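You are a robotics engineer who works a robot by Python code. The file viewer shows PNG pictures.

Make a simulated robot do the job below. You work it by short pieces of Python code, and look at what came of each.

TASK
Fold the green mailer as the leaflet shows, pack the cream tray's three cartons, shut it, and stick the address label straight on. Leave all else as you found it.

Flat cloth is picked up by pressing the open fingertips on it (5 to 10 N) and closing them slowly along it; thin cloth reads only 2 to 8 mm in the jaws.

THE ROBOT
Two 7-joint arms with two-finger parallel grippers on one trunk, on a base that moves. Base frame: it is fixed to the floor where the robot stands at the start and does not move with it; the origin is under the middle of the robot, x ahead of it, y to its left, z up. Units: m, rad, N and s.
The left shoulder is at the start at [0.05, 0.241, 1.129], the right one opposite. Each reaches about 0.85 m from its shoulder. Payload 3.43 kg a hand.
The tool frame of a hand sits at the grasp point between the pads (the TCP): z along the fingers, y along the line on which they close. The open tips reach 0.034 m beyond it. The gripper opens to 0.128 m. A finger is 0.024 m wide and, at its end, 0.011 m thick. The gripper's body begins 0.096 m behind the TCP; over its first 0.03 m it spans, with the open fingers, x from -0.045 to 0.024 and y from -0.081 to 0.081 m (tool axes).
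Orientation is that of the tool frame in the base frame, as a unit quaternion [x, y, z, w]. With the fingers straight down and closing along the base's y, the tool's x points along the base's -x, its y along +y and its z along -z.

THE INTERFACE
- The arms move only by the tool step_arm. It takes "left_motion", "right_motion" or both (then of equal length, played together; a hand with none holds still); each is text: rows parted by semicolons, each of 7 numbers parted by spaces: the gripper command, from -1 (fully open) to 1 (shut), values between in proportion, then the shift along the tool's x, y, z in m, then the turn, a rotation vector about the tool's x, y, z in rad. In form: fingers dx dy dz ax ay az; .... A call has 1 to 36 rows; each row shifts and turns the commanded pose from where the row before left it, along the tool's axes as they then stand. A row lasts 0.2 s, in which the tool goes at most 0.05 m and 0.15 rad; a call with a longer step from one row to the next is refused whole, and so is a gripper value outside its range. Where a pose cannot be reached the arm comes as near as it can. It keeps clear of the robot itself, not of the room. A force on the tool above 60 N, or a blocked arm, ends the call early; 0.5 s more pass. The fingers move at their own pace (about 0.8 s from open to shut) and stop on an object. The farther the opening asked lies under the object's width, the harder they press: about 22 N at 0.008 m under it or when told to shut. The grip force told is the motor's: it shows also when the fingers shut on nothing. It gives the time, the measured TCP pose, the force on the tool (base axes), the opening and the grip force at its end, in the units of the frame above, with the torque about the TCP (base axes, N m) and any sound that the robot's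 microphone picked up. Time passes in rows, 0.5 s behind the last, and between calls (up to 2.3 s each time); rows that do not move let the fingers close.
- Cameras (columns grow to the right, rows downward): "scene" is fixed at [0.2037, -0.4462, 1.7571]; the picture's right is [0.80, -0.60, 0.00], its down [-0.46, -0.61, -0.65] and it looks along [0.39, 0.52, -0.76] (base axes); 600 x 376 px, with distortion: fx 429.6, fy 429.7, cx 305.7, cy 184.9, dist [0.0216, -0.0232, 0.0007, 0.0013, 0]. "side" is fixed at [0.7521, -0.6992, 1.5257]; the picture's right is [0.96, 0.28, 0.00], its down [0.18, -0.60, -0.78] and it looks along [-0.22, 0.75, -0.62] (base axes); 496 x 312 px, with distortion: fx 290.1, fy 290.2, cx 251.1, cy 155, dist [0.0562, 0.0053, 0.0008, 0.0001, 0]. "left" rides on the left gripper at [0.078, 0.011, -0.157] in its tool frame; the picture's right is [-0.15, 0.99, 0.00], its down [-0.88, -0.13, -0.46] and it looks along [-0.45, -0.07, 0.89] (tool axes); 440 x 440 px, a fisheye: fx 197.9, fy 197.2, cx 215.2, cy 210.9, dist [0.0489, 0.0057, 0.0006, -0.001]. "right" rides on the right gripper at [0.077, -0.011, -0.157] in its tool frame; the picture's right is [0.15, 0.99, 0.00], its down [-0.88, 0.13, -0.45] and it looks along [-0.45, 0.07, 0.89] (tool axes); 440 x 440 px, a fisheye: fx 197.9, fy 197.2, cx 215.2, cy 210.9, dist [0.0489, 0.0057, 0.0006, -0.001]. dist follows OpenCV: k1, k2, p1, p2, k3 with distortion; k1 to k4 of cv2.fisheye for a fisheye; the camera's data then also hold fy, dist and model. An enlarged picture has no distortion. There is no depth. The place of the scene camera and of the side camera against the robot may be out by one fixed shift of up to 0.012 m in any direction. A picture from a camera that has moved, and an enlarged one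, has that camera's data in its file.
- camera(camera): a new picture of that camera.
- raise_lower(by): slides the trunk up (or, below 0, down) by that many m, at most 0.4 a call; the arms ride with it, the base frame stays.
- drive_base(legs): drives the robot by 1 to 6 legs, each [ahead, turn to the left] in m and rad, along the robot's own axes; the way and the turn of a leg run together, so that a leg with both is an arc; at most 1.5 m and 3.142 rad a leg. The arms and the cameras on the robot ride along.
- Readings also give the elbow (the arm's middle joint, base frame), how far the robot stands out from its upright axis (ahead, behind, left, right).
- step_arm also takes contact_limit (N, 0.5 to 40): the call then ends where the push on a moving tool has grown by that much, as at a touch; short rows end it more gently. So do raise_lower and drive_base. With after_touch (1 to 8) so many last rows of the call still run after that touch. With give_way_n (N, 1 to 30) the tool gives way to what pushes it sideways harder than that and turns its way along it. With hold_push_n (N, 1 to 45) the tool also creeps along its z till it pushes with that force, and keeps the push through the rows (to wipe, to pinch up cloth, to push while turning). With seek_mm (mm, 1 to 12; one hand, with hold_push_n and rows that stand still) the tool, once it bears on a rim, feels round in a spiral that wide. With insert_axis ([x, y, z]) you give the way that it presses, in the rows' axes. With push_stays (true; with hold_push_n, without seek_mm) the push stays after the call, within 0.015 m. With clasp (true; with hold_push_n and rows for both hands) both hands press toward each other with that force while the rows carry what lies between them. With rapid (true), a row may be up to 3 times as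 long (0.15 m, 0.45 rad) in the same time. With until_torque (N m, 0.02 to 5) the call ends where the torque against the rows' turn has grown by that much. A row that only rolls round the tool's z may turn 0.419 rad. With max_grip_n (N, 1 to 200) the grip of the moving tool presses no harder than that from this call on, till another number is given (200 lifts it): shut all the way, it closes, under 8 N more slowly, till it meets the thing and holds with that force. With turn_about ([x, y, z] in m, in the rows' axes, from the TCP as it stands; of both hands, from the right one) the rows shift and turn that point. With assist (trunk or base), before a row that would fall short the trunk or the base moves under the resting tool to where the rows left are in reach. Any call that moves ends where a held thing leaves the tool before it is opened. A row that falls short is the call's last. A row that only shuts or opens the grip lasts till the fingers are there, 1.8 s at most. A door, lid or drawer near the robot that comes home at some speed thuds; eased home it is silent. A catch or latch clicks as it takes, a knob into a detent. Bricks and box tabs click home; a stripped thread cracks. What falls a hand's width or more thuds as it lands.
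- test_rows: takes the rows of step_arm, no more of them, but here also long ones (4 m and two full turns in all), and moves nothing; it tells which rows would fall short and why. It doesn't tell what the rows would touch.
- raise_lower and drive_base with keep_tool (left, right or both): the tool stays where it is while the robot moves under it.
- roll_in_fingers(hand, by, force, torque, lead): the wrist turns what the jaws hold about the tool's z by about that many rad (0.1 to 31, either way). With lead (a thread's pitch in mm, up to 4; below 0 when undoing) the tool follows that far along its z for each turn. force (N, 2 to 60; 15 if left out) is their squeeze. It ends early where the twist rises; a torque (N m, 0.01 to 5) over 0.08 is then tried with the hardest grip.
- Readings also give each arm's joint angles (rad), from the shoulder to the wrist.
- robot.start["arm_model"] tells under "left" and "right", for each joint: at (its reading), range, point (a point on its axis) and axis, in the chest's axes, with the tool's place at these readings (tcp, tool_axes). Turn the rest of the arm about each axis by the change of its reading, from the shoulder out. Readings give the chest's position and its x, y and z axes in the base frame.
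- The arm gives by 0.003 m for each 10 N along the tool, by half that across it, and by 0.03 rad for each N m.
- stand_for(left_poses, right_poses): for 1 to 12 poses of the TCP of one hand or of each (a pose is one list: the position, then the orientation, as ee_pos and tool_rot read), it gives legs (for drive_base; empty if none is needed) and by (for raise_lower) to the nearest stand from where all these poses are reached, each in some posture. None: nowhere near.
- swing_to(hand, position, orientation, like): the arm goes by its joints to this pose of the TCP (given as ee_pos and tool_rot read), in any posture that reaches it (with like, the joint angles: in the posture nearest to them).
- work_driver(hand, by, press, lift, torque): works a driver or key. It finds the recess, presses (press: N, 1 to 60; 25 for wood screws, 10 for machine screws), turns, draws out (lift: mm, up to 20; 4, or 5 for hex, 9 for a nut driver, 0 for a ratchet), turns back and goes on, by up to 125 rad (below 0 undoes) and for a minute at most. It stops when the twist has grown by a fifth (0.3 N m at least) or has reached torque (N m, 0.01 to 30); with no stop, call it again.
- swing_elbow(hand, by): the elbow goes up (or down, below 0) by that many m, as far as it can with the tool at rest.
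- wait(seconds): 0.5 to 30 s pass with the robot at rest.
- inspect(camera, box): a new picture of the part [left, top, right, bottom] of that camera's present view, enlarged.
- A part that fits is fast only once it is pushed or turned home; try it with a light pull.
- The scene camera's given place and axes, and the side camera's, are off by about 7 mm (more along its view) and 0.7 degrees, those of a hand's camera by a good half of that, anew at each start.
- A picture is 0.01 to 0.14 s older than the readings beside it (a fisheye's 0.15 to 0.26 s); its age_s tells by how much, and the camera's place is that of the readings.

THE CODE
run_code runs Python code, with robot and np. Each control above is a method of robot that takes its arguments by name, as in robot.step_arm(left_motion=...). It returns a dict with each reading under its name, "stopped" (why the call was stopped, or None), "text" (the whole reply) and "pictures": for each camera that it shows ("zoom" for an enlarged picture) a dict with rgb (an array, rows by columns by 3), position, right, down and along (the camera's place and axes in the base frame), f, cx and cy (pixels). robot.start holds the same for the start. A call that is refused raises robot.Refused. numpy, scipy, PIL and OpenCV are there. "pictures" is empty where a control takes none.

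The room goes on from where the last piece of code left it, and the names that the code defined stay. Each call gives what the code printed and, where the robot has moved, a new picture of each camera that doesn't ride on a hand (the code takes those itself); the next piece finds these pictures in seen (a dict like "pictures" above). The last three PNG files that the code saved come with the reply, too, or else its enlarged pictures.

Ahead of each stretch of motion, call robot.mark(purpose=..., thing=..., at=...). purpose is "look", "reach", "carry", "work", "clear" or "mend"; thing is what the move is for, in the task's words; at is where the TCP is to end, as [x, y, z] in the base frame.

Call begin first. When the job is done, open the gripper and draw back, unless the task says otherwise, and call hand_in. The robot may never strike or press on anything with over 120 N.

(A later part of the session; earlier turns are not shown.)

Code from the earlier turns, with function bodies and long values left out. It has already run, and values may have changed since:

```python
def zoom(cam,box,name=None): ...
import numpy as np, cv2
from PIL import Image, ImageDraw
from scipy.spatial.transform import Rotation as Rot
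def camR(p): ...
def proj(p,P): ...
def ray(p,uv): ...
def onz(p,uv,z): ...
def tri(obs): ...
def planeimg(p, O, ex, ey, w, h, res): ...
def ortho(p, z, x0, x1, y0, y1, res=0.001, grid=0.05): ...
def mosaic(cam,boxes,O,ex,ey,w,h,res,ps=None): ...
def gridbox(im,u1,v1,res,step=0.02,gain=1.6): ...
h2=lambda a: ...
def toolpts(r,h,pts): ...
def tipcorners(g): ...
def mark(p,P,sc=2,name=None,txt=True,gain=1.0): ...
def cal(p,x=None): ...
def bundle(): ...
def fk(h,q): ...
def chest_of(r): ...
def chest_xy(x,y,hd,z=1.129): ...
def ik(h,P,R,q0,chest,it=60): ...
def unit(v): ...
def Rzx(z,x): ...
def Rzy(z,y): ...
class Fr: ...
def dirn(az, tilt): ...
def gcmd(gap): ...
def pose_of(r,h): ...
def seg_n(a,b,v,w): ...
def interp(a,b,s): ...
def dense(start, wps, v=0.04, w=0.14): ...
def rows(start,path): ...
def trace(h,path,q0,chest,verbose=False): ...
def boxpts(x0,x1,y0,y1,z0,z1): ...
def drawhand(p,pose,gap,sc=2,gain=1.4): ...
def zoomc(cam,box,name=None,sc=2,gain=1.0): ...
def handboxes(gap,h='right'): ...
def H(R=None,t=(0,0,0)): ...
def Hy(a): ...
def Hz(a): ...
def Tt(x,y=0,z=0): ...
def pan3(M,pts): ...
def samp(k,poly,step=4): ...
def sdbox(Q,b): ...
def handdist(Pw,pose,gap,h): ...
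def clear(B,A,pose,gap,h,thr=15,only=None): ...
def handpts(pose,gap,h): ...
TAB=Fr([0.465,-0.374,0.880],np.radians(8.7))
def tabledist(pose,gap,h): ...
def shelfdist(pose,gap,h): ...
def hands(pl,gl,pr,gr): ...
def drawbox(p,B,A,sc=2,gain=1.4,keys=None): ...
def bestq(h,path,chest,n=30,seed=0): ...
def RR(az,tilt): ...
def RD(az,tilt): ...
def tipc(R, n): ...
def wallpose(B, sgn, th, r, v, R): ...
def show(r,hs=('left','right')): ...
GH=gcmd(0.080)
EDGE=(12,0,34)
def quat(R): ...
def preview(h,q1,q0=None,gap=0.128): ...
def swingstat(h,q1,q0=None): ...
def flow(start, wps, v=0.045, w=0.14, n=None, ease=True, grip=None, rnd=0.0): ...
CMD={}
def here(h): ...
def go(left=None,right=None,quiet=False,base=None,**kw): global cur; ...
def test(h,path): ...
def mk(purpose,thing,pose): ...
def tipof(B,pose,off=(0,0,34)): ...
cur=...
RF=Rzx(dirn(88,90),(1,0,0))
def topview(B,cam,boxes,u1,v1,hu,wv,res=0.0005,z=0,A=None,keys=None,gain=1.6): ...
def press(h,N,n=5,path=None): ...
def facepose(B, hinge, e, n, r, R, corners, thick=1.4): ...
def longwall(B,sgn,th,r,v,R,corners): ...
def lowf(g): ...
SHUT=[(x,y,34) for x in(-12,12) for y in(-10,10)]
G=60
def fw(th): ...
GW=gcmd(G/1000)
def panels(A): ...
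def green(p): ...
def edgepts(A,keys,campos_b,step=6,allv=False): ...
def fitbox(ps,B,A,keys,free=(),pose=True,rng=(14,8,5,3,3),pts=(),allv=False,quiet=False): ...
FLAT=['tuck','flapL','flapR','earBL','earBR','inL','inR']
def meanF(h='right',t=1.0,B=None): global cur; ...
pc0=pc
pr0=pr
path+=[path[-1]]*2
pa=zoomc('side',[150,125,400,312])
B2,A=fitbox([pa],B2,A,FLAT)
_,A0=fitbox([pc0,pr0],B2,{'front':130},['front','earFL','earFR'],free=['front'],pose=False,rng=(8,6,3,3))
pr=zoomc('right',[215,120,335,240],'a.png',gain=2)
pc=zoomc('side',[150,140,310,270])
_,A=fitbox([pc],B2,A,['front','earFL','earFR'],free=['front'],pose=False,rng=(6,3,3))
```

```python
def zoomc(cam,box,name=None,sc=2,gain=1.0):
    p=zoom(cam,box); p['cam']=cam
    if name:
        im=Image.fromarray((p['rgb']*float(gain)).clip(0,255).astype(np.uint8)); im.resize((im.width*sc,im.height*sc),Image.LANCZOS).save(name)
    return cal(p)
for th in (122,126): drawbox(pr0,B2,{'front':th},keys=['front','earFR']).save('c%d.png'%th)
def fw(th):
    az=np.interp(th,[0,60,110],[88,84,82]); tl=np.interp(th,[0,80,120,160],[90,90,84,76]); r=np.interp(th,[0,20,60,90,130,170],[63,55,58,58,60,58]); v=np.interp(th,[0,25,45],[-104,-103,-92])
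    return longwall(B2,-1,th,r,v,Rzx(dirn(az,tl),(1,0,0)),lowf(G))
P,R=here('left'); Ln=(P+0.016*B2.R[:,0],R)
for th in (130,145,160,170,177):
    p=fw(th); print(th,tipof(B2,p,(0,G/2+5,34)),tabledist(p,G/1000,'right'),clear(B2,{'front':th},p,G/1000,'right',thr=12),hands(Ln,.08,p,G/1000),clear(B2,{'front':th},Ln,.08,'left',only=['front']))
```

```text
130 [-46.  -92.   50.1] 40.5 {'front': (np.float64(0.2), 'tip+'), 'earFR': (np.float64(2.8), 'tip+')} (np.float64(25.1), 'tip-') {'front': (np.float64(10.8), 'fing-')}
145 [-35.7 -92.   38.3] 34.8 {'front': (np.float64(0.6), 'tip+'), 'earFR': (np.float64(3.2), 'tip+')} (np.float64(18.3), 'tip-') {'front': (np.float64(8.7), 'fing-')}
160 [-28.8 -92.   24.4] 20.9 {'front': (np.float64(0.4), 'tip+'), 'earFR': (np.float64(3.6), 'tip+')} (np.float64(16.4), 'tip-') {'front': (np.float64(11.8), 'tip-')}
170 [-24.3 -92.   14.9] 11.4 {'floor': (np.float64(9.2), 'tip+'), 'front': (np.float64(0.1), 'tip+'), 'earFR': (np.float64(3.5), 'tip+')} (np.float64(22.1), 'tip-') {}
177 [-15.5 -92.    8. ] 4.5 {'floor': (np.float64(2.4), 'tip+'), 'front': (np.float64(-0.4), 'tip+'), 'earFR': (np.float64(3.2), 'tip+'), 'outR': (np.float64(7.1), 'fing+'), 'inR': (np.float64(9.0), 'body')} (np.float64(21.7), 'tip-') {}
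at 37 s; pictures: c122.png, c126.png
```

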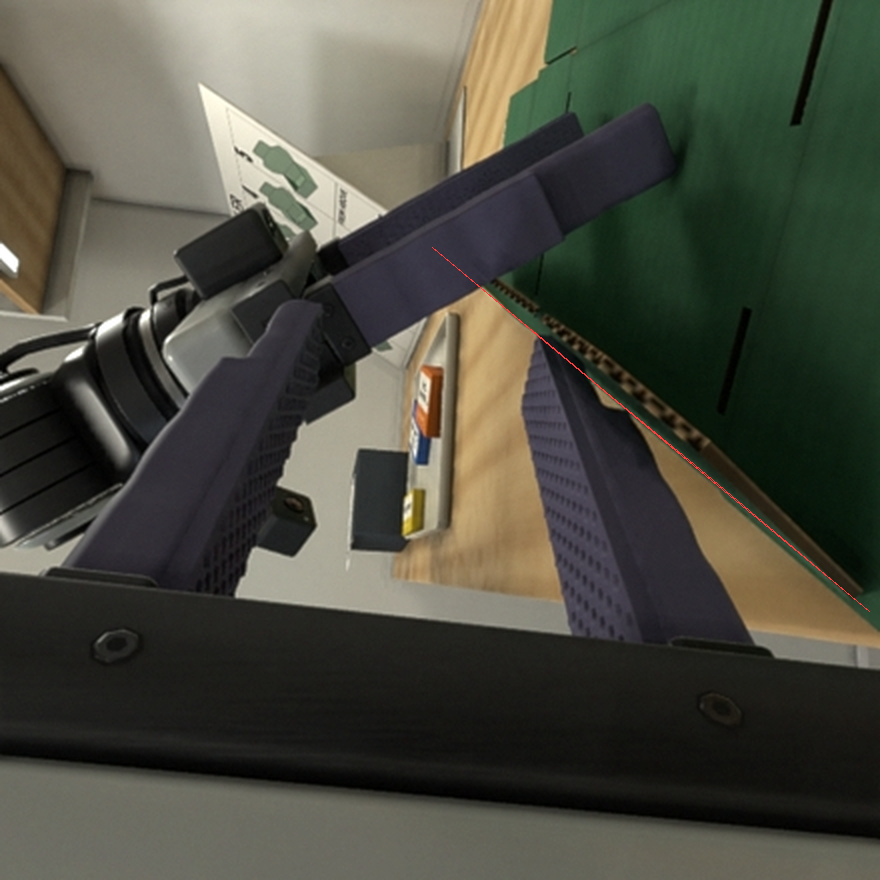

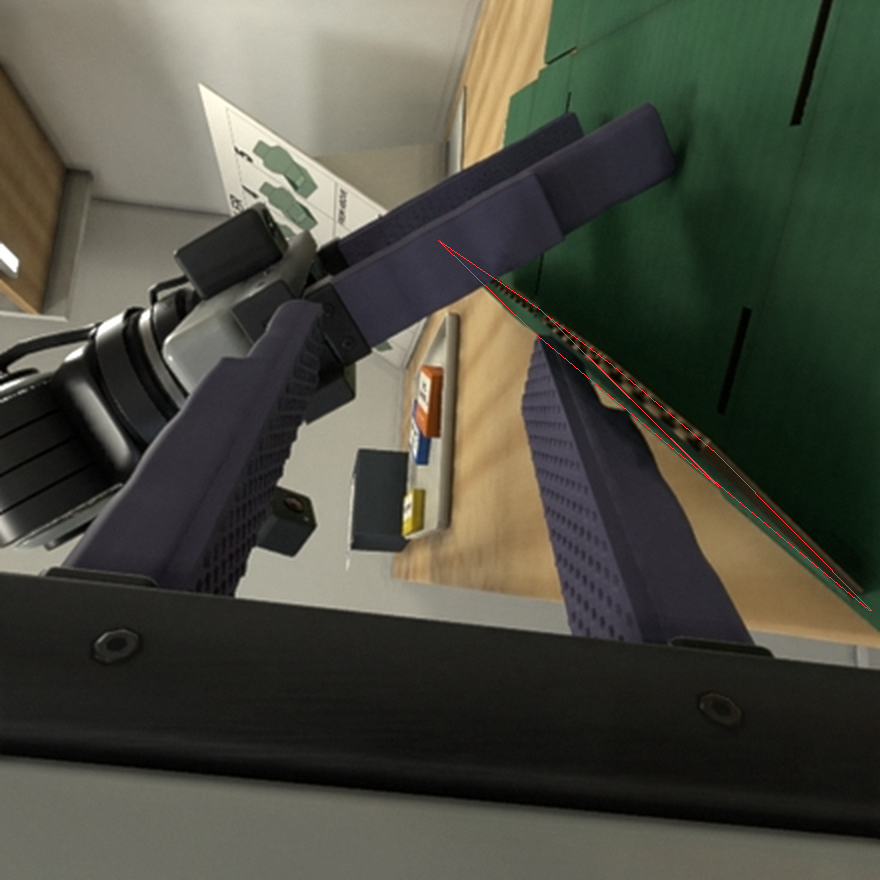

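```python
mk('work','green mailer',Ln)
P,R=here('left'); press('left',5,path=[(P,R,None)]*2+flow((P,R),[Ln],v=0.006)); press('left',24,n=4)
pa=zoomc('side',[150,125,400,312]); B2,A=fitbox([pa],B2,A,FLAT); print(tipof(B2,here('left'),EDGE))
path=flow(here('right'),[fw(t) for t in (80,95,110,125,140,155)],v=0.014,grip=GW); path+=[path[-1]]*2
if clear(B2,{'front':143},here('left'),.08,'left',only=['front'],thr=4): print('too near')
else:
    mk('work','green mailer front wall',fw(155)); go(right=path); show(cur,['left'])
    print(np.array(cur['right_mean force'])@B2.R)
    pr=zoomc('right',[190,110,400,320]); drawbox(pr,B2,{'front':150},keys=['front','earFR']).save('a.png')
```

```text
t 38.4 stopped: None
left [0.6075, -0.1451, 0.9174] [0.206, 0.933, -0.064, 0.289] F [-3.1, 1.1, 6.7] T [0.0, 0.02, -0.05] gap 0.0807 0.0 q [1.48, 0.21, -1.53, 1.72, 0.92, -1.42, 1.28]
left joints allow a turn about the tool's z of: [4.538, -2.618] | chest [0.1015, -0.0082, 1.1311]
left err mm [-2.1  1.8  1. ] deg [ 0.81  1.53 -0.34]
t 39.4 stopped: None
left [0.6071, -0.1449, 0.9169] [0.207, 0.93, -0.066, 0.295] F [-4.5, 4.3, 24.1] T [0.1, -0.07, -0.04] gap 0.0807 0.0 q [1.47, 0.21, -1.53, 1.73, 0.89, -1.42, 1.29]
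left joints allow a turn about the tool's z of: [4.538, -2.618] | chest [0.1005, -0.0099, 1.1297]
left err mm [-0.4  0.2 -0.5] deg [-0.34 -0.7  -0.2 ]
fit d(u,v,deg) [10.77  0.17 -0.32] {} n 226 med 0.84
[19.1  3.9 -0.5]
too near
at 39 s; pictures: scene, side, 134_zoom.png
```

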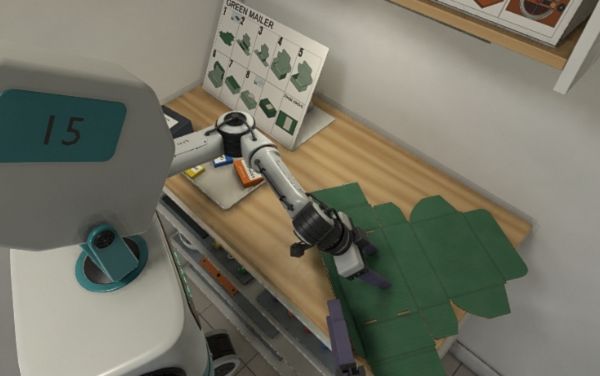

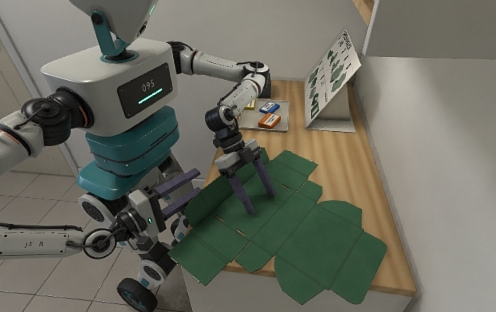

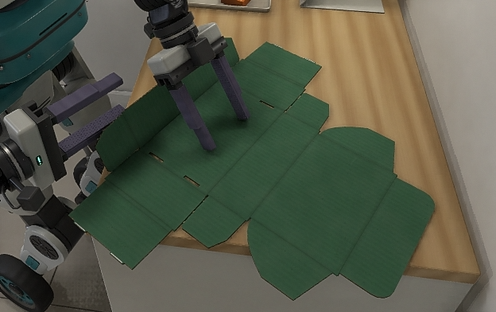

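```python
pc=zoomc('side',[150,140,310,270])
_,A=fitbox([pc],B2,{'front':62},['front','earFL','earFR'],free=['front'],pose=False,rng=(12,6,3,3)); print(clear(B2,A,here('right'),.06,'right'))
drawbox(pc,B2,A,keys=['front','earFL','earFR']).save('b.png')
```

```text
fit d(u,v,deg) [0. 0. 0.] {'front': 67.0} n 33 med 0.55
{'front': (np.float64(8.4), 'tip+'), 'earFR': (np.float64(9.9), 'tip+')}
at 39 s; pictures: b.png
```

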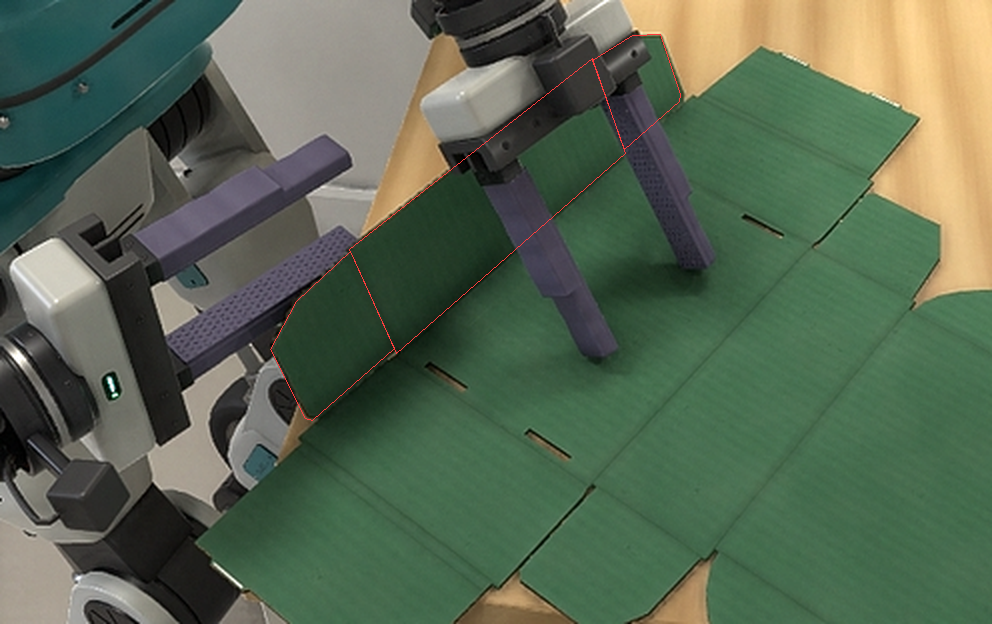

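```python
P,R=here('left'); Ln=(P+0.015*B2.R[:,0]+[0,0,0.015],R); mk('work','green mailer',(P+0.015*B2.R[:,0],R))
go(left=[(P+[0,0,0.009],R,None),(P+[0,0,0.016]+0.003*B2.R[:,0],R,None),(Ln[0],R,None)]); print(tipof(B2,here('left'),EDGE))
press('left',22,n=6)
pa=zoomc('side',[150,125,400,312]); B2,A=fitbox([pa],B2,A,FLAT); print(tipof(B2,here('left'),EDGE))
path=flow(here('right'),[fw(t) for t in (80,95,110,125,140,155)],v=0.014,grip=GW); path+=[path[-1]]*2
if clear(B2,{'front':143},here('left'),.08,'left',only=['front'],thr=4): print('too near')
else:
    mk('work','green mailer front wall',fw(155)); go(right=path); show(cur,['left'])
    print(np.array(cur['right_mean force'])@B2.R)
    pr=zoomc('right',[190,110,400,320]); drawbox(pr,B2,{'front':150},keys=['front','earFR']).save('a.png')
```

```text
t 40.4 stopped: None
left [0.6236, -0.1505, 0.9181] [0.208, 0.933, -0.063, 0.286] F [-0.4, 0.3, -1.0] T [0.01, 0.02, 0.0] gap 0.0805 0.0 q [1.48, 0.19, -1.52, 1.65, 0.92, -1.4, 1.23]
left joints allow a turn about the tool's z of: [4.538, -2.443] | chest [0.1017, -0.0099, 1.1295]
left err mm [  2.6  -0.1 -13.8] deg [ 0.59  0.98 -0.  ]
[35.9  4.9  0.5]
t 41.7 stopped: None
left [0.6223, -0.1501, 0.9171] [0.206, 0.93, -0.066, 0.297] F [-1.8, 4.4, 22.7] T [-0.03, -0.08, -0.01] gap 0.0801 0.0 q [1.47, 0.19, -1.52, 1.66, 0.89, -1.39, 1.24]
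left joints allow a turn about the tool's z of: [4.538, -2.618] | chest [0.0997, -0.0087, 1.1308]
left err mm [-1.3  0.4 -1. ] deg [-0.67 -1.19  0.12]
fit d(u,v,deg) [ 3.44 -0.34  0.08] {} n 226 med 0.89
[31.9  5.  -0.3]
t 44.1 stopped: None
right [0.5184, -0.2425, 0.9624] [0.76, -0.184, 0.164, -0.602] F [-9.5, 1.6, 14.2] T [0.03, 0.24, 0.09] gap 0.0571 0.0 q [1.32, 1.32, -1.68, 1.95, -0.14, 0.56, -0.23]
right joints allow a turn about the tool's z of: [3.665, -3.491] | chest [0.0985, -0.0083, 1.131]
right err mm [-5.7  0.5  8.8] deg [0.24 0.07 0.62]
t 44.1 stopped: None
left [0.6224, -0.1502, 0.917] [0.205, 0.93, -0.066, 0.299] F [-0.4, 2.7, 22.1] T [-0.06, -0.17, 0.12] gap 0.0801 0.1 q [1.46, 0.19, -1.52, 1.66, 0.88, -1.39, 1.25]
right joints allow a turn about the tool's z of: [3.665, -3.491] | chest [0.0985, -0.0083, 1.131]
[-10.31976424  -2.66999362  13.08      ]
at 44 s; pictures: scene, side, a.png
```

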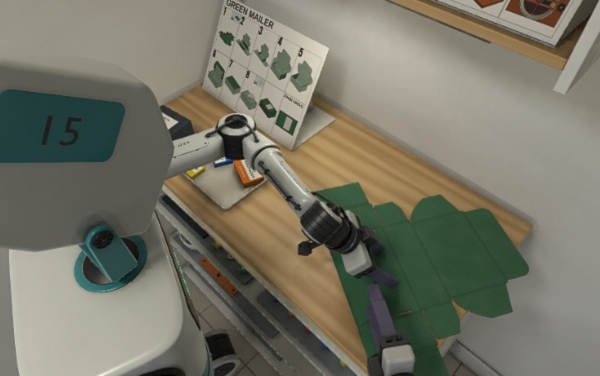

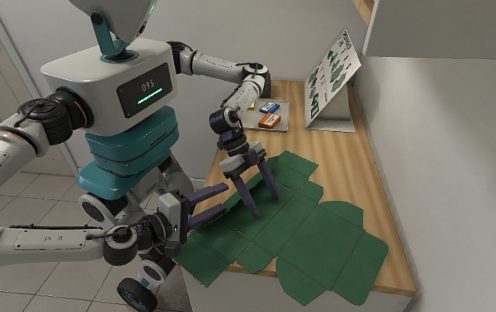

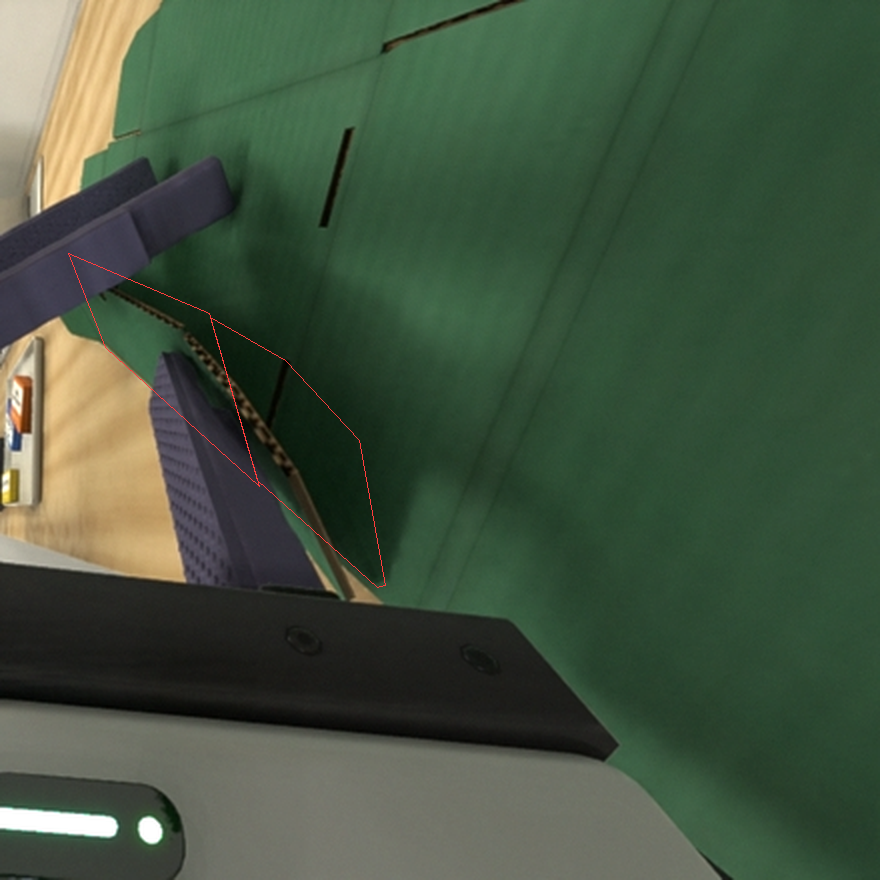

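```python
pa=zoomc('side',[150,125,400,312]); B2,A=fitbox([pa],B2,A,FLAT); print(tipof(B2,here('left'),EDGE), tipof(B2,here('right'),(12,38,34)))
pc=zoomc('side',[170,140,290,255]); drawbox(pc,B2,{'front':135},keys=['front','earFL','earFR']).save('b.png')
drawbox(pr,B2,{'front':135},keys=['front','earFR']).save('a.png')
pl=zoomc('left',[70,70,370,300]); drawbox(pl,B2,{'front':135},keys=['front','earFR','earFL']).save('c.png')
```

```text
fit d(u,v,deg) [ 0.38 -0.42  0.21] {} n 219 med 0.84
[31.8  5.2 -0.3] [-25.4 -95.1  35.4]
at 44 s; pictures: b.png, a.png, c.png
```

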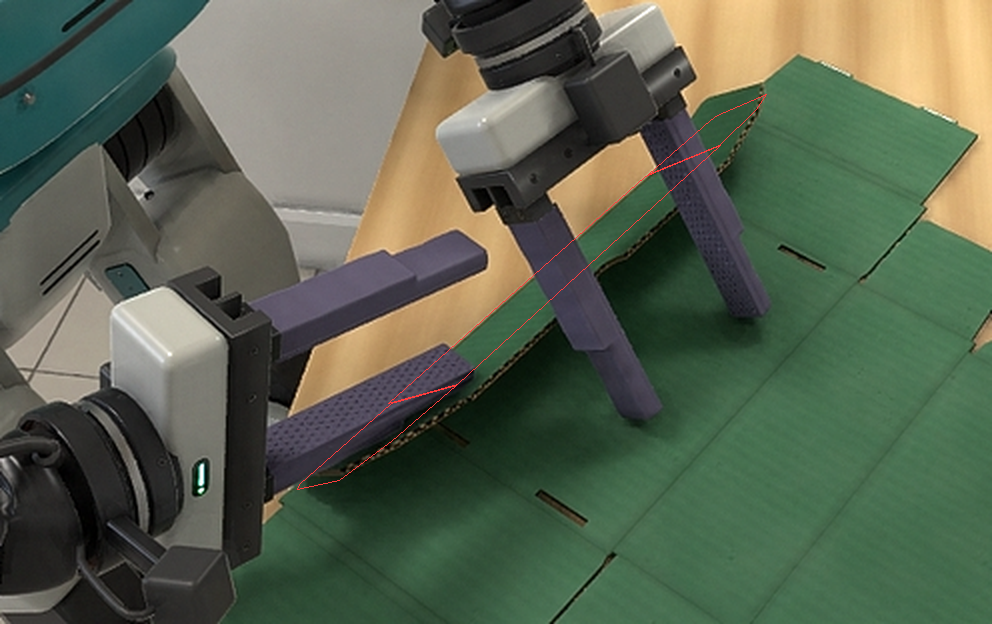

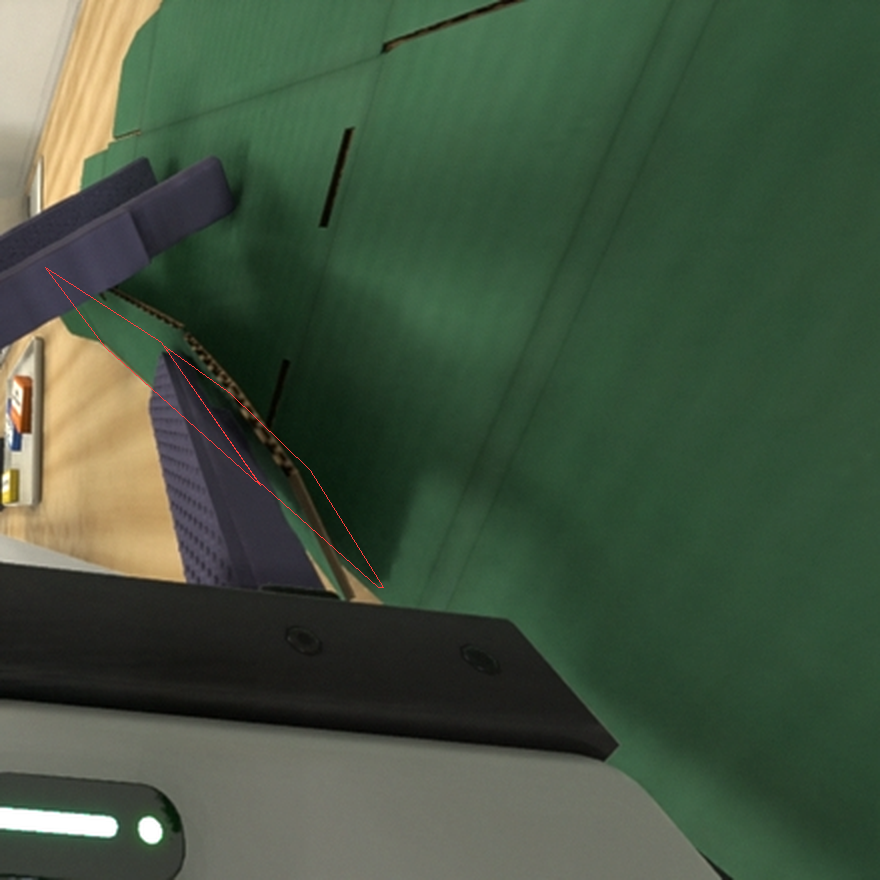

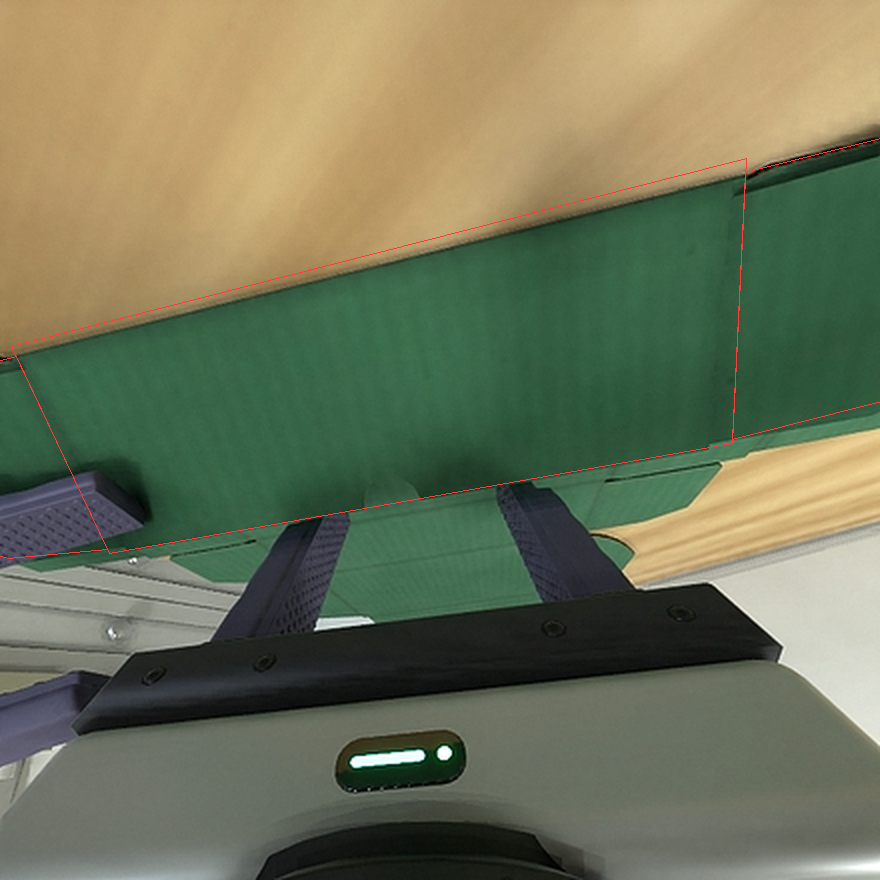

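```python
_,A141=fitbox([pc],B2,{'front':141,'earFL':-10,'earFR':-10},[],free=['front'],pose=False,rng=(3,),pts=[(pc,'front',(73,0),(611,263)),(pc,'front',(73,110),(470,392))])
for i in range(3): meanF(t=2.0)
print(here('right')[0])
```

```text
fit d(u,v,deg) [0. 0. 0.] {'front': 138.8} n 8 med 0.12
right t 46.3 mean F(box) [-9.62 -2.12 13.77]
right t 48.3 mean F(box) [-9.7  -2.02 13.47]
right t 50.3 mean F(box) [-9.3  -1.83 13.27]
[ 0.5188 -0.2424  0.9623]
at 50 s; pictures: scene, side
```

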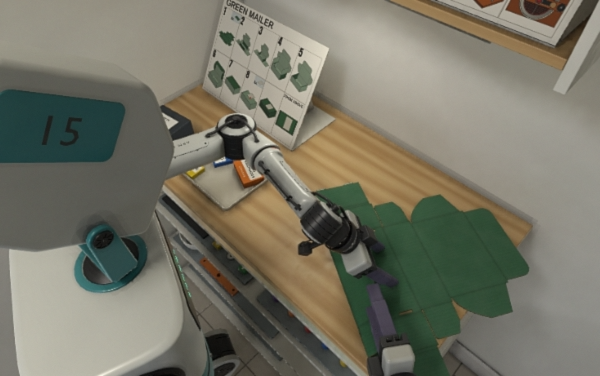

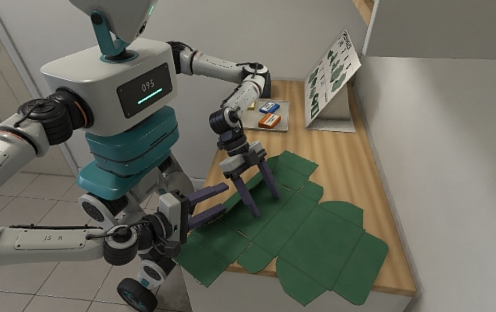

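```python
mk('work','green mailer front wall',fw(72))
path=flow(CMD['right'],[fw(t) for t in (140,125,110,95,80,72)],v=0.018,grip=GW); path+=[path[-1]]
go(right=path,base={'right':CMD['right']})
pa=zoomc('side',[150,125,400,312]); pc=zoomc('side',[150,140,310,270])
B2,A=fitbox([pa],B2,A,FLAT)
_,A=fitbox([pc],B2,{'front':80},['front','earFL','earFR'],free=['front','earFL','earFR'],pose=False,rng=(15,10,6,3,3))
drawbox(pc,B2,A,keys=['front','earFL','earFR']).save('b.png'); print(clear(B2,A,here('right'),.06,'right'))
pl=zoomc('left',[20,70,420,330]); drawbox(pl,B2,A,keys=['front','earFR','earFL']).save('c.png')
```

```text
t 52.6 stopped: None
right [0.4534, -0.2273, 0.9666] [0.687, -0.17, 0.172, -0.685] F [0.3, 0.8, 0.1] T [0.02, 0.03, 0.01] gap 0.06 0.1 q [1.03, 1.45, -1.58, 2.1, 0.27, 0.66, -0.75]
right joints allow a turn about the tool's z of: [3.84, -2.269] | chest [0.1014, -0.0093, 1.1314]
right err mm [-1.4 -1.2 -0.5] deg [-0.2  -0.12 -0.21]
fit d(u,v,deg) [ 0.22 -0.08  0.05] {} n 227 med 0.91
fit d(u,v,deg) [0. 0. 0.] {'front': 85.0, 'earFL': -1.7, 'earFR': 2.4} n 36 med 0.2
{'front': (np.float64(14.7), 'tip+')}
at 53 s; pictures: scene, side, b.png, c.png
```

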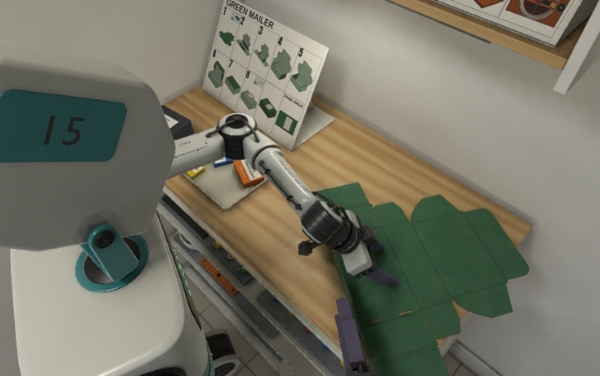

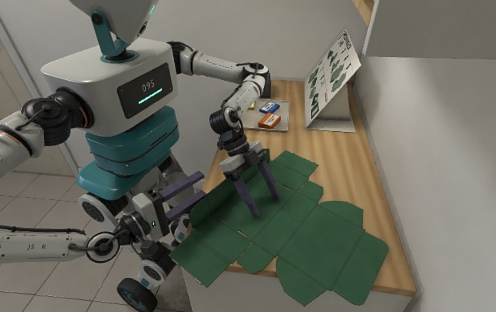

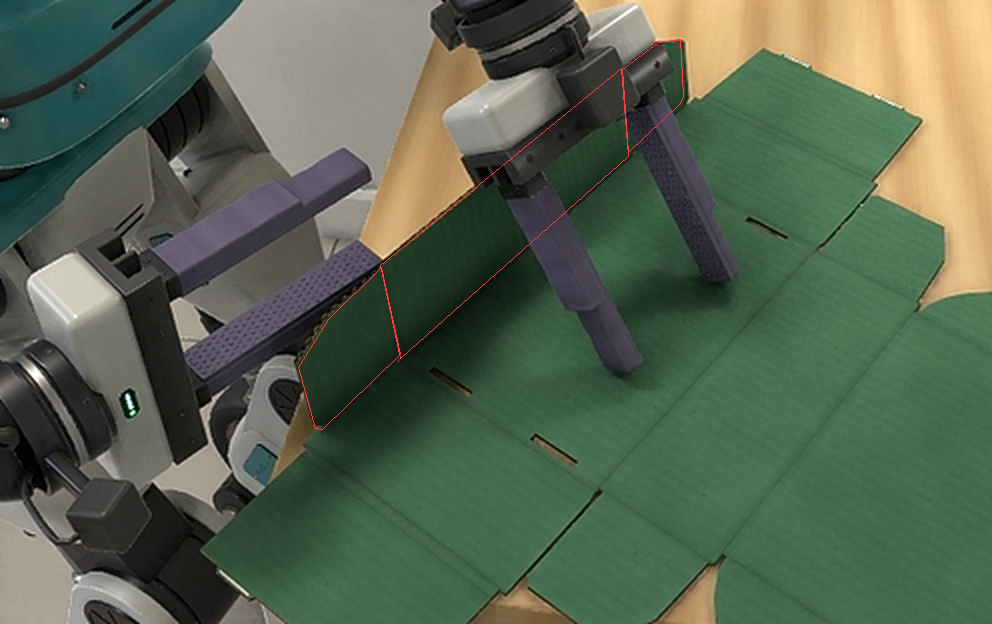

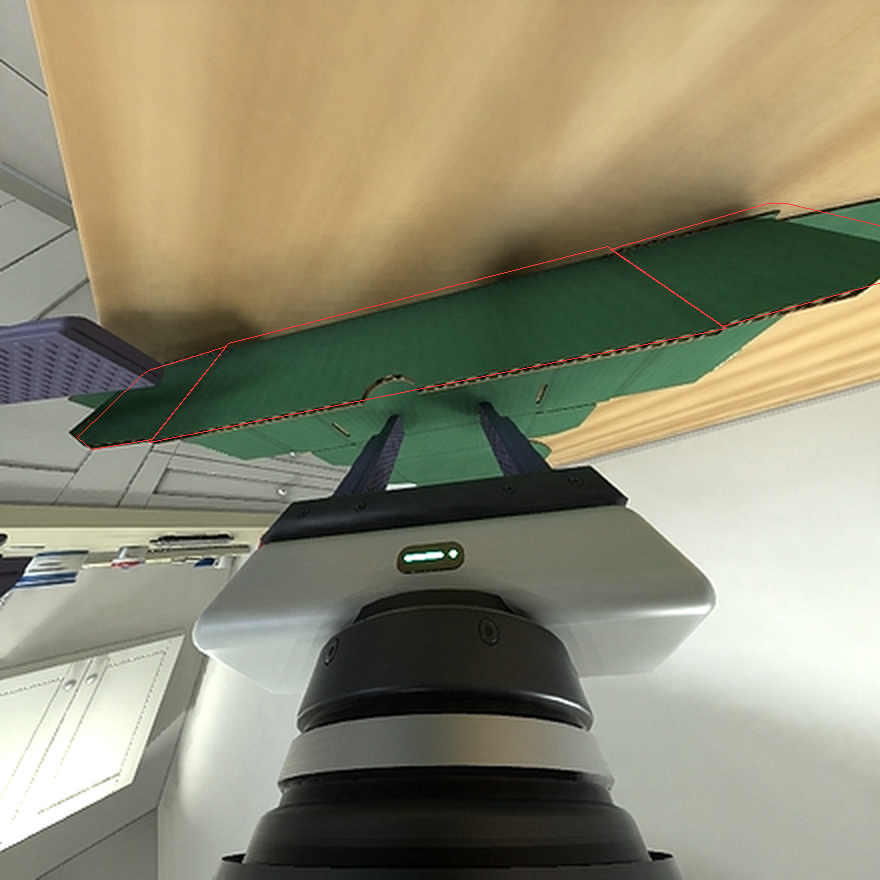

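```python
A={'front':85.0}
def RY(az,tl,side=1):
    z=dirn(az,tl); up=dirn(az,tl+90); return Rzy(z,-up*side)   # fingers one over the other; camera to the right of the pointing direction for side 1
print(RY(88,90).round(2),RF.round(2))
for u in (120,200,230,250,270):
    v=min(np.arange(-300,0.),key=lambda v:abs(TAB.b(B2.w((u,v,0)))[1])); print('edge',u,v)
def bw(th,r=None,v=-92):
    az=np.interp(th,[50,90,130],[85,90,97]); tl=np.interp(th,[50,100,140],[84,80,70]); r=r or np.interp(th,[50,90],[62,59])
    return longwall(B2,1,th,r,v,RY(az,tl),SHUT)
Pf0=B2.pose((225,-205,-18),RY(70,88)); Pf1=B2.pose((246,-122,-18),RY(70,88)); Pf2=B2.pose((240,-114,22),RY(72,88)); Pf3=B2.pose((205,-92,40),RY(78,86))
way=[B2.pose((-105,-215,55),RY(84,86)),B2.pose((40,-260,58),RY(78,82)),B2.pose((170,-240,30),RY(72,86)),Pf0,Pf1]
p1=flow(here('right'),way,grip=1,rnd=0.03,v=0.035)
for p in p1: print(tipof(B2,p),tabledist(p,0,'right'),clear(B2,A,p,.0,'right'))
p2=flow(Pf1,[Pf2,Pf3]+[bw(t) for t in (55,70,85,100,115,130,142)],v=0.02,grip=1,rnd=0.01)
RL2=RD(0,47); Lb=B2.pose((5,0,0),RL2,EDGE)
for p in p2: print(tipof(B2,p),tabledist(p,0,'right'),clear(B2,A,p,.0,'right',only=['outR','inR','front','earFR']),hands(Lb,.08,p,0))
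test('right',p1+p2[:14])
t=trace('right',p1+p2,cur['right_joint angles'],chest_of(cur)); print(max(x[1] for x in t)); print(np.array([x[0] for x in t])[::3].round(2))
for th in (130,135,140): print(th,clear(B2,{'front':85,'back':th},Lb,.08,'left'))
```

```text
[[ 1.   -0.    0.03]
 [-0.03 -0.    1.  ]
 [-0.   -1.   -0.  ]] [[ 1.    0.    0.03]
 [-0.03 -0.    1.  ]
 [ 0.   -1.   -0.  ]]
edge 120 -165.0
edge 200 -119.0
edge 230 -102.0
edge 250 -90.0
edge 270 -79.0
[-104.2 -109.8   79.9] 40.1 {'front': (np.float64(13.4), 'tip+'), 'earFR': (np.float64(13.5), 'tip+')}
[-104.4 -142.7   72.1] 54.2 {'earFR': (np.float64(14.0), 'tip+')}
[-104.7 -175.5   64.4] 56.1 {}
[ -99.4 -204.5   58. ] 51.0 {}
[ -78.4 -222.8   55.7] 47.4 {}
[ -46.  -233.3   56.2] 48.0 {}
[ -13.1 -243.4   56.9] 48.7 {}
[  19.7 -253.1   57.3] 52.7 {}
[  52.7 -256.4   54.5] 60.1 {}
[  85.8 -252.9   48.1] 65.1 {}
[ 119.  -247.8   41. ] 71.2 {}
[ 151.5 -242.2   33.1] 78.3 {}
[ 179.7 -232.5   19.8] 80.5 {}
[ 203.3 -218.8    0.9] 79.0 {}
[ 222.  -199.2  -13.3] 70.9 {}
[ 233.6 -170.9  -18. ] 52.2 {'flapR': (np.float64(4.6), 'tip-')}
[ 241.9 -138.3  -18. ] 28.1 {'flapR': (np.float64(3.4), 'tip-')}
[ 246. -122.  -18.] 16.0 {'flapR': (np.float64(-3.1), 'fing-')}
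[ 244.6 -120.1   -8.5] 13.9 {} (np.float64(222.0), 'tip-')
[ 241.7 -116.3   10.5] 9.9 {} (np.float64(217.7), 'tip-')
[ 233.4 -109.9   25.1] 16.8 {} (np.float64(208.0), 'tip+')
[217.6 -99.9  33.5] 25.2 {} (np.float64(190.3), 'tip+')
[200.3 -92.6  39.4] 28.4 {} (np.float64(172.0), 'tip+')
[180.  -91.9  39.5] 28.9 {} (np.float64(152.3), 'tip+')
[159.4 -91.9  39.1] 28.9 {} (np.float64(132.7), 'tip+')
[138.8 -91.9  38.7] 29.0 {} (np.float64(113.4), 'tip+')
[118.6 -92.   40.1] 31.0 {'inR': (np.float64(14.8), 'body')} (np.float64(95.4), 'tip+')
[100.1 -92.   47.9] 31.4 {'inR': (np.float64(4.0), 'body')} (np.float64(81.2), 'tip+')
[ 83.  -92.   58.5] 32.4 {'inR': (np.float64(15.0), 'body')} (np.float64(72.2), 'tip+')
[ 64.5 -92.   62.6] 38.3 {} (np.float64(64.0), 'tip+')
[ 45.3 -92.   52.5] 38.8 {} (np.float64(52.8), 'tip+')
[ 37.4 -92.   45.4] 36.1 {} (np.float64(48.4), 'tip+')
right 32 rows: right hand would fall short: row 14, 15, 16 (row 14: the arm is stretched; short by 0.006 m and 0.0 rad; another posture of the arm reaches the last pose; with assist the robot looks for a place from which the rows are in reach)
0.02686967245366857
[[ 1.02  1.48 -1.6   2.08  0.25  0.71 -0.74]
 [ 1.01  1.61 -1.62  1.89  0.14  1.01 -0.66]
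 [ 1.07  1.48 -1.55  1.59  0.07  1.09 -0.48]
 [ 1.12  1.24 -1.52  1.2   0.05  1.15 -0.39]
 [ 1.11  0.84 -1.5   0.61  0.1   1.31 -0.4 ]
 [ 1.1   0.51 -1.46  0.21  0.1   1.33 -0.43]
 [ 1.13  0.44 -1.44  0.21  0.06  1.25 -0.41]
 [ 1.2   0.46 -1.47  0.27  0.    1.32 -0.33]
 [ 1.2   0.72 -1.5   0.8  -0.03  1.14 -0.31]
 [ 1.23  0.88 -1.54  1.09 -0.09  1.09 -0.27]
 [ 1.38  0.96 -1.64  1.29 -0.27  1.1  -0.13]]
130 {'floor': (np.float64(0.5), 'tip-'), 'front': (np.float64(3.4), 'fing+'), 'lid': (np.float64(8.4), 'motor'), 'tuck': (np.float64(12.3), 'motor')}
135 {'floor': (np.float64(0.5), 'tip-'), 'front': (np.float64(3.4), 'fing+'), 'lid': (np.float64(-7.1), 'motor'), 'tuck': (np.float64(-6.2), 'motor')}
140 {'floor': (np.float64(0.5), 'tip-'), 'front': (np.float64(3.4), 'fing+'), 'lid': (np.float64(-3.8), 'body'), 'tuck': (np.float64(-16.5), 'flange')}
at 53 s; pictures: scene, side
```

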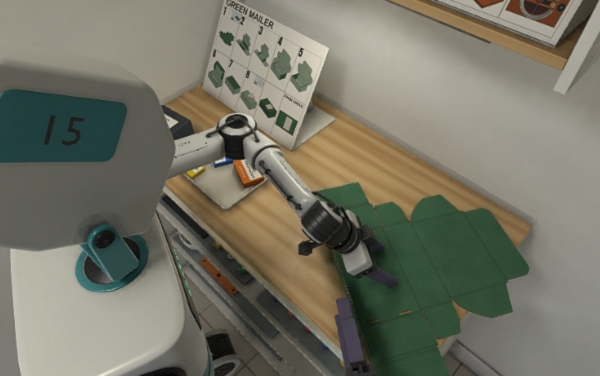

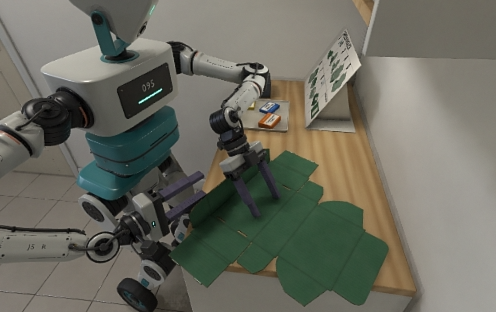

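```python
def loaded(h,k=0.58):
    # the pose that the arm is told, from the pose and the push it bears
    P,R=here(h); F=np.array(cur.get(h+'_mean force') or cur[h+'_force']); return (P-np.array([0,0,F[2]])*k/1000,R)
def bw(th,r=None,v=-92):
    az=np.interp(th,[50,90,130],[85,90,97]); tl=np.interp(th,[50,70,100,140],[80,76,76,70]); r=r or np.interp(th,[50,90],[62,59])
    return longwall(B2,1,th,r,v,RY(az,tl),SHUT)
Pf0=B2.pose((190,-190,-22),RY(64,88)); Pf1=B2.pose((220,-123,-22),RY(64,88)); Pf2=B2.pose((219,-120,16),RY(66,88)); Pf3=B2.pose((195,-92,40),RY(76,85))
way=[B2.pose((-105,-215,55),RY(84,86)),B2.pose((40,-250,60),RY(76,82)),B2.pose((135,-235,35),RY(68,86)),Pf0,Pf1]
p1=flow(here('right'),way,grip=1,rnd=0.025,v=0.035)
for p in p1[7:]: print(tipof(B2,p),tabledist(p,0,'right'),clear(B2,A,p,.0,'right'))
p2=flow(Pf1,[Pf2,Pf3]+[bw(t) for t in (55,70,85,100,115,130)],v=0.02,grip=1,rnd=0.008)
for p in p2: print(tipof(B2,p),tabledist(p,0,'right'),clear(B2,A,p,.0,'right',only=['outR','inR','front','earFR']))
ok=test('right',p1+p2)
P,R=here('left'); Lc=(P+np.array([0.0024,0,-0.0127]),Rot.from_rotvec(np.radians([0.6,1.0,0])).as_matrix()@R)
pL=flow(Lc,[(P+[0,0,0.007],R),B2.pose((5,0,5),RL2,EDGE)],v=0.012,grip=GH)
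print(ok,test('left',pL))
```

```text
[  19.  -244.7   59.1] 52.1 {}
[  52.  -247.1   56.1] 56.2 {}
[  84.9 -242.8   48.2] 57.7 {}
[ 117.2 -237.3   39.2] 60.9 {}
[ 143.8 -226.8   24.7] 58.5 {}
[ 164.4 -210.9    4.5] 52.3 {}
[ 183.7 -193.2  -14.1] 46.0 {}
[ 199.7 -168.2  -21.9] 32.2 {'flapR': (np.float64(9.4), 'tip-')}
[ 213.2 -138.1  -22. ] 12.9 {'flapR': (np.float64(7.6), 'tip-')}
[ 220. -123.  -22.] 3.2 {'flapR': (np.float64(1.0), 'fing-')}
[ 219.8 -122.3  -12.6] 2.6 {}
[ 219.3 -120.8    6.2] 1.5 {}
[ 213.7 -113.7   21.3] 13.0 {}
[ 202.7 -100.8   32.3] 22.4 {}
[188.6 -92.2  39.7] 29.7 {}
[168.4 -91.8  39.5] 30.7 {}
[148.  -91.8  39. ] 30.8 {}
[127.6 -91.9  38.7] 30.5 {}
[109.2 -92.   43.7] 35.6 {'inR': (np.float64(13.9), 'body')}
[ 91.7 -92.   52.6] 39.6 {}
[ 74.9 -92.   62.6] 43.8 {}
[ 55.5 -92.   59.4] 44.4 {}
[ 46.2 -92.   54.2] 42.4 {}
right 30 rows: every row is in reach
left 6 rows: every row is in reach
True True
at 53 s; pictures: scene, side
```

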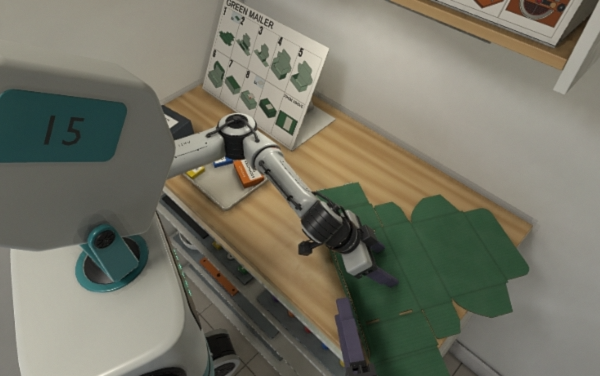

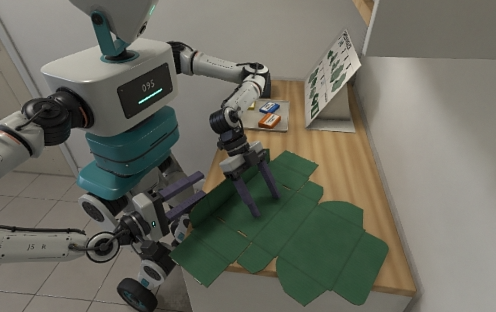

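```python
Pf1=B2.pose((223,-129,-22),RY(64,88)); Pf2=B2.pose((223,-128,16),RY(66,88)); way[-1]=Pf1
p1=flow(here('right'),way,grip=1,rnd=0.025,v=0.035); print(tabledist(Pf1,0,'right'))
if test('right',p1):
    mk('reach','green mailer back wall',Pf1)
    go(pL,p1,base={'left':Lc}); print(tipof(B2,here('left'),EDGE),tipof(B2,here('right')))
    mk('work','green mailer',Lb); press('left',26,n=6); print(tipof(B2,here('left'),EDGE),tipof(B2,here('right')))
    pa=zoomc('side',[150,125,400,312]); B2,A=fitbox([pa],B2,A,['tuck','flapL','earBL','earBR','inL','inR'])
    pc=zoomc('side',[150,140,310,270]); _,A=fitbox([pc],B2,A,['front','earFL','earFR'],free=['front'],pose=False,rng=(6,3,3))
    drawbox(pa,B2,A).save('a.png')
```

```text
9.9
right 17 rows: every row is in reach
t 57.0 stopped: None
left [0.5871, -0.1451, 0.9181] [0.169, 0.901, -0.076, 0.391] F [-0.8, 0.6, 0.1] T [0.02, -0.02, -0.01] gap 0.0807 0.1 q [1.43, 0.2, -1.6, 1.91, 0.6, -1.52, 1.54]
right [0.7354, -0.3712, 0.8619] [0.66, -0.288, 0.275, -0.637] F [-0.9, 0.3, -0.6] T [0.03, -0.03, 0.0] gap 0.0 16.6 q [1.07, 0.65, -1.52, 0.65, 0.25, 0.99, -0.54]
left joints allow a turn about the tool's z of: [3.84, -2.443] | right joints allow a turn about the tool's z of: [3.665, -2.618] | chest [0.1028, -0.0103, 1.1299]
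left err mm [-2.2 -1.4 -1.6] deg [-0.25  0.13 -0.12]
right err mm [-0.9  0.8  0. ] deg [0.08 0.25 0.31]
[ 3.4 -2.3  3.4] [ 221.7 -128.5  -22.1]
t 58.4 stopped: None
left [0.5878, -0.1458, 0.9139] [0.167, 0.894, -0.077, 0.408] F [-0.2, 0.2, 26.1] T [0.1, -0.5, -0.01] gap 0.0807 0.1 q [1.41, 0.2, -1.62, 1.92, 0.54, -1.52, 1.56]
left joints allow a turn about the tool's z of: [3.665, -2.443] | chest [0.0994, -0.0092, 1.1312]
left err mm [ 0.7 -0.7 -4.2] deg [-0.58 -2.03  0.17]
[ 5.5 -2.6 -0.1] [ 219.7 -128.1  -19.9]
fit d(u,v,deg) [-0.89 -2.97 -0.16] {} n 163 med 0.37
fit d(u,v,deg) [0. 0. 0.] {'front': 83.9} n 55 med 0.26
at 58 s; pictures: scene, side, a.png
```

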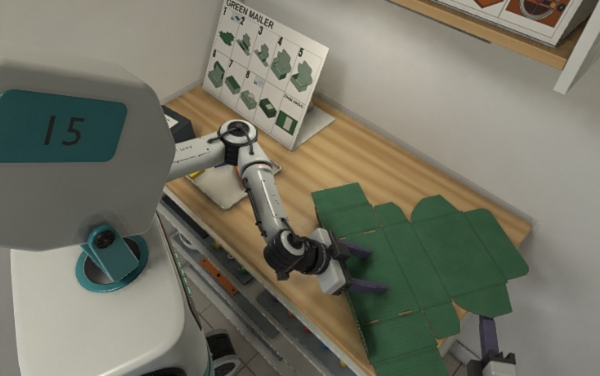

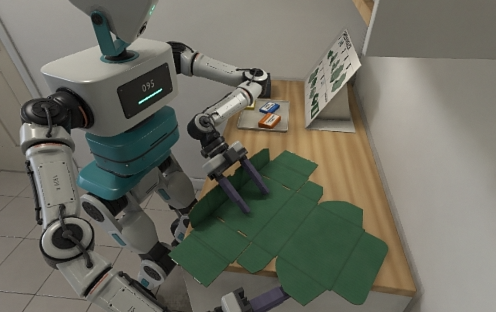

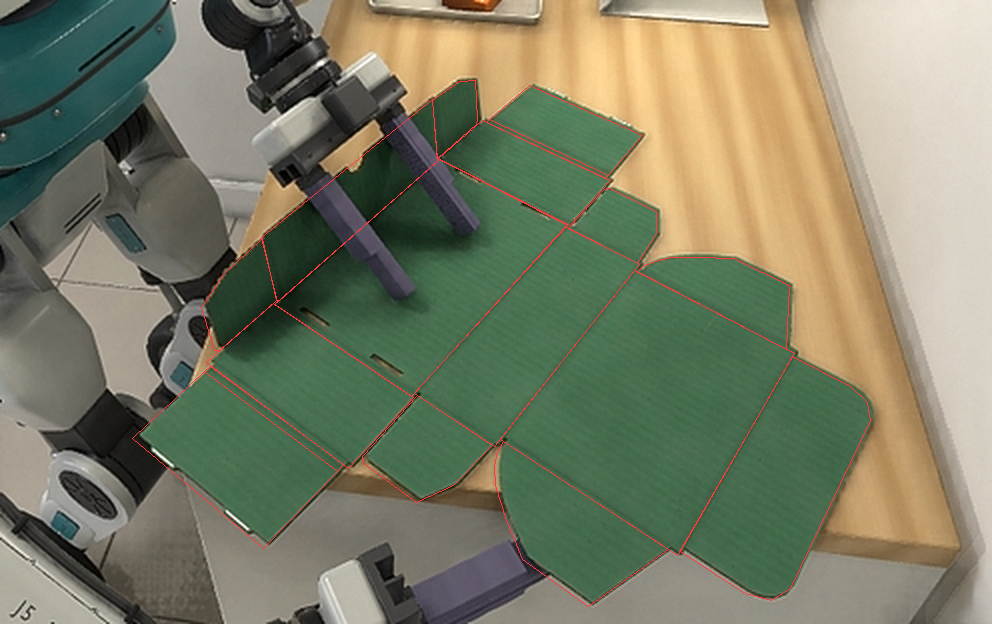

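```python
B2=Fr(B2.w((0.5,2.5,0)),B2.a)
Pf3=B2.pose((195,-92,42),RY(76,85))
p2=flow(here('right'),[Pf2,Pf3]+[bw(t) for t in (55,70,85,100,115,128)],v=0.018,grip=1,rnd=0.008); p2+=[p2[-1]]*2
mk('work','green mailer back wall',p2[-1])
if test('right',p2):
    go(right=p2); print(np.array(cur['right_mean force'])@B2.R); show(cur,['left'])
    pa=zoomc('side',[150,100,370,300]); drawbox(pa,B2,{'front':84,'back':122}).save('a.png')
```

```text
right 16 rows: every row is in reach
t 61.8 stopped: None
right [0.606, -0.2824, 0.9482] [0.804, -0.107, 0.08, -0.579] F [4.0, -1.6, 0.1] T [-0.06, -0.07, -0.13] gap 0.0 16.7 q [1.48, 0.95, -1.79, 1.28, -0.18, 1.08, -0.18]
right joints allow a turn about the tool's z of: [3.491, -3.142] | chest [0.0999, -0.0091, 1.1311]
right err mm [ 3.6  0.2 -0.6] deg [-0.31 -0.2  -0.6 ]
[3.83548608 1.44967118 0.12      ]
t 61.8 stopped: None
left [0.5883, -0.1459, 0.9139] [0.167, 0.894, -0.077, 0.408] F [0.1, 0.9, 25.2] T [0.07, -0.52, 0.02] gap 0.0807 0.2 q [1.41, 0.2, -1.62, 1.91, 0.54, -1.52, 1.56]
right joints allow a turn about the tool's z of: [3.491, -3.142] | chest [0.0999, -0.0091, 1.1311]
at 62 s; pictures: scene, side, a.png
```

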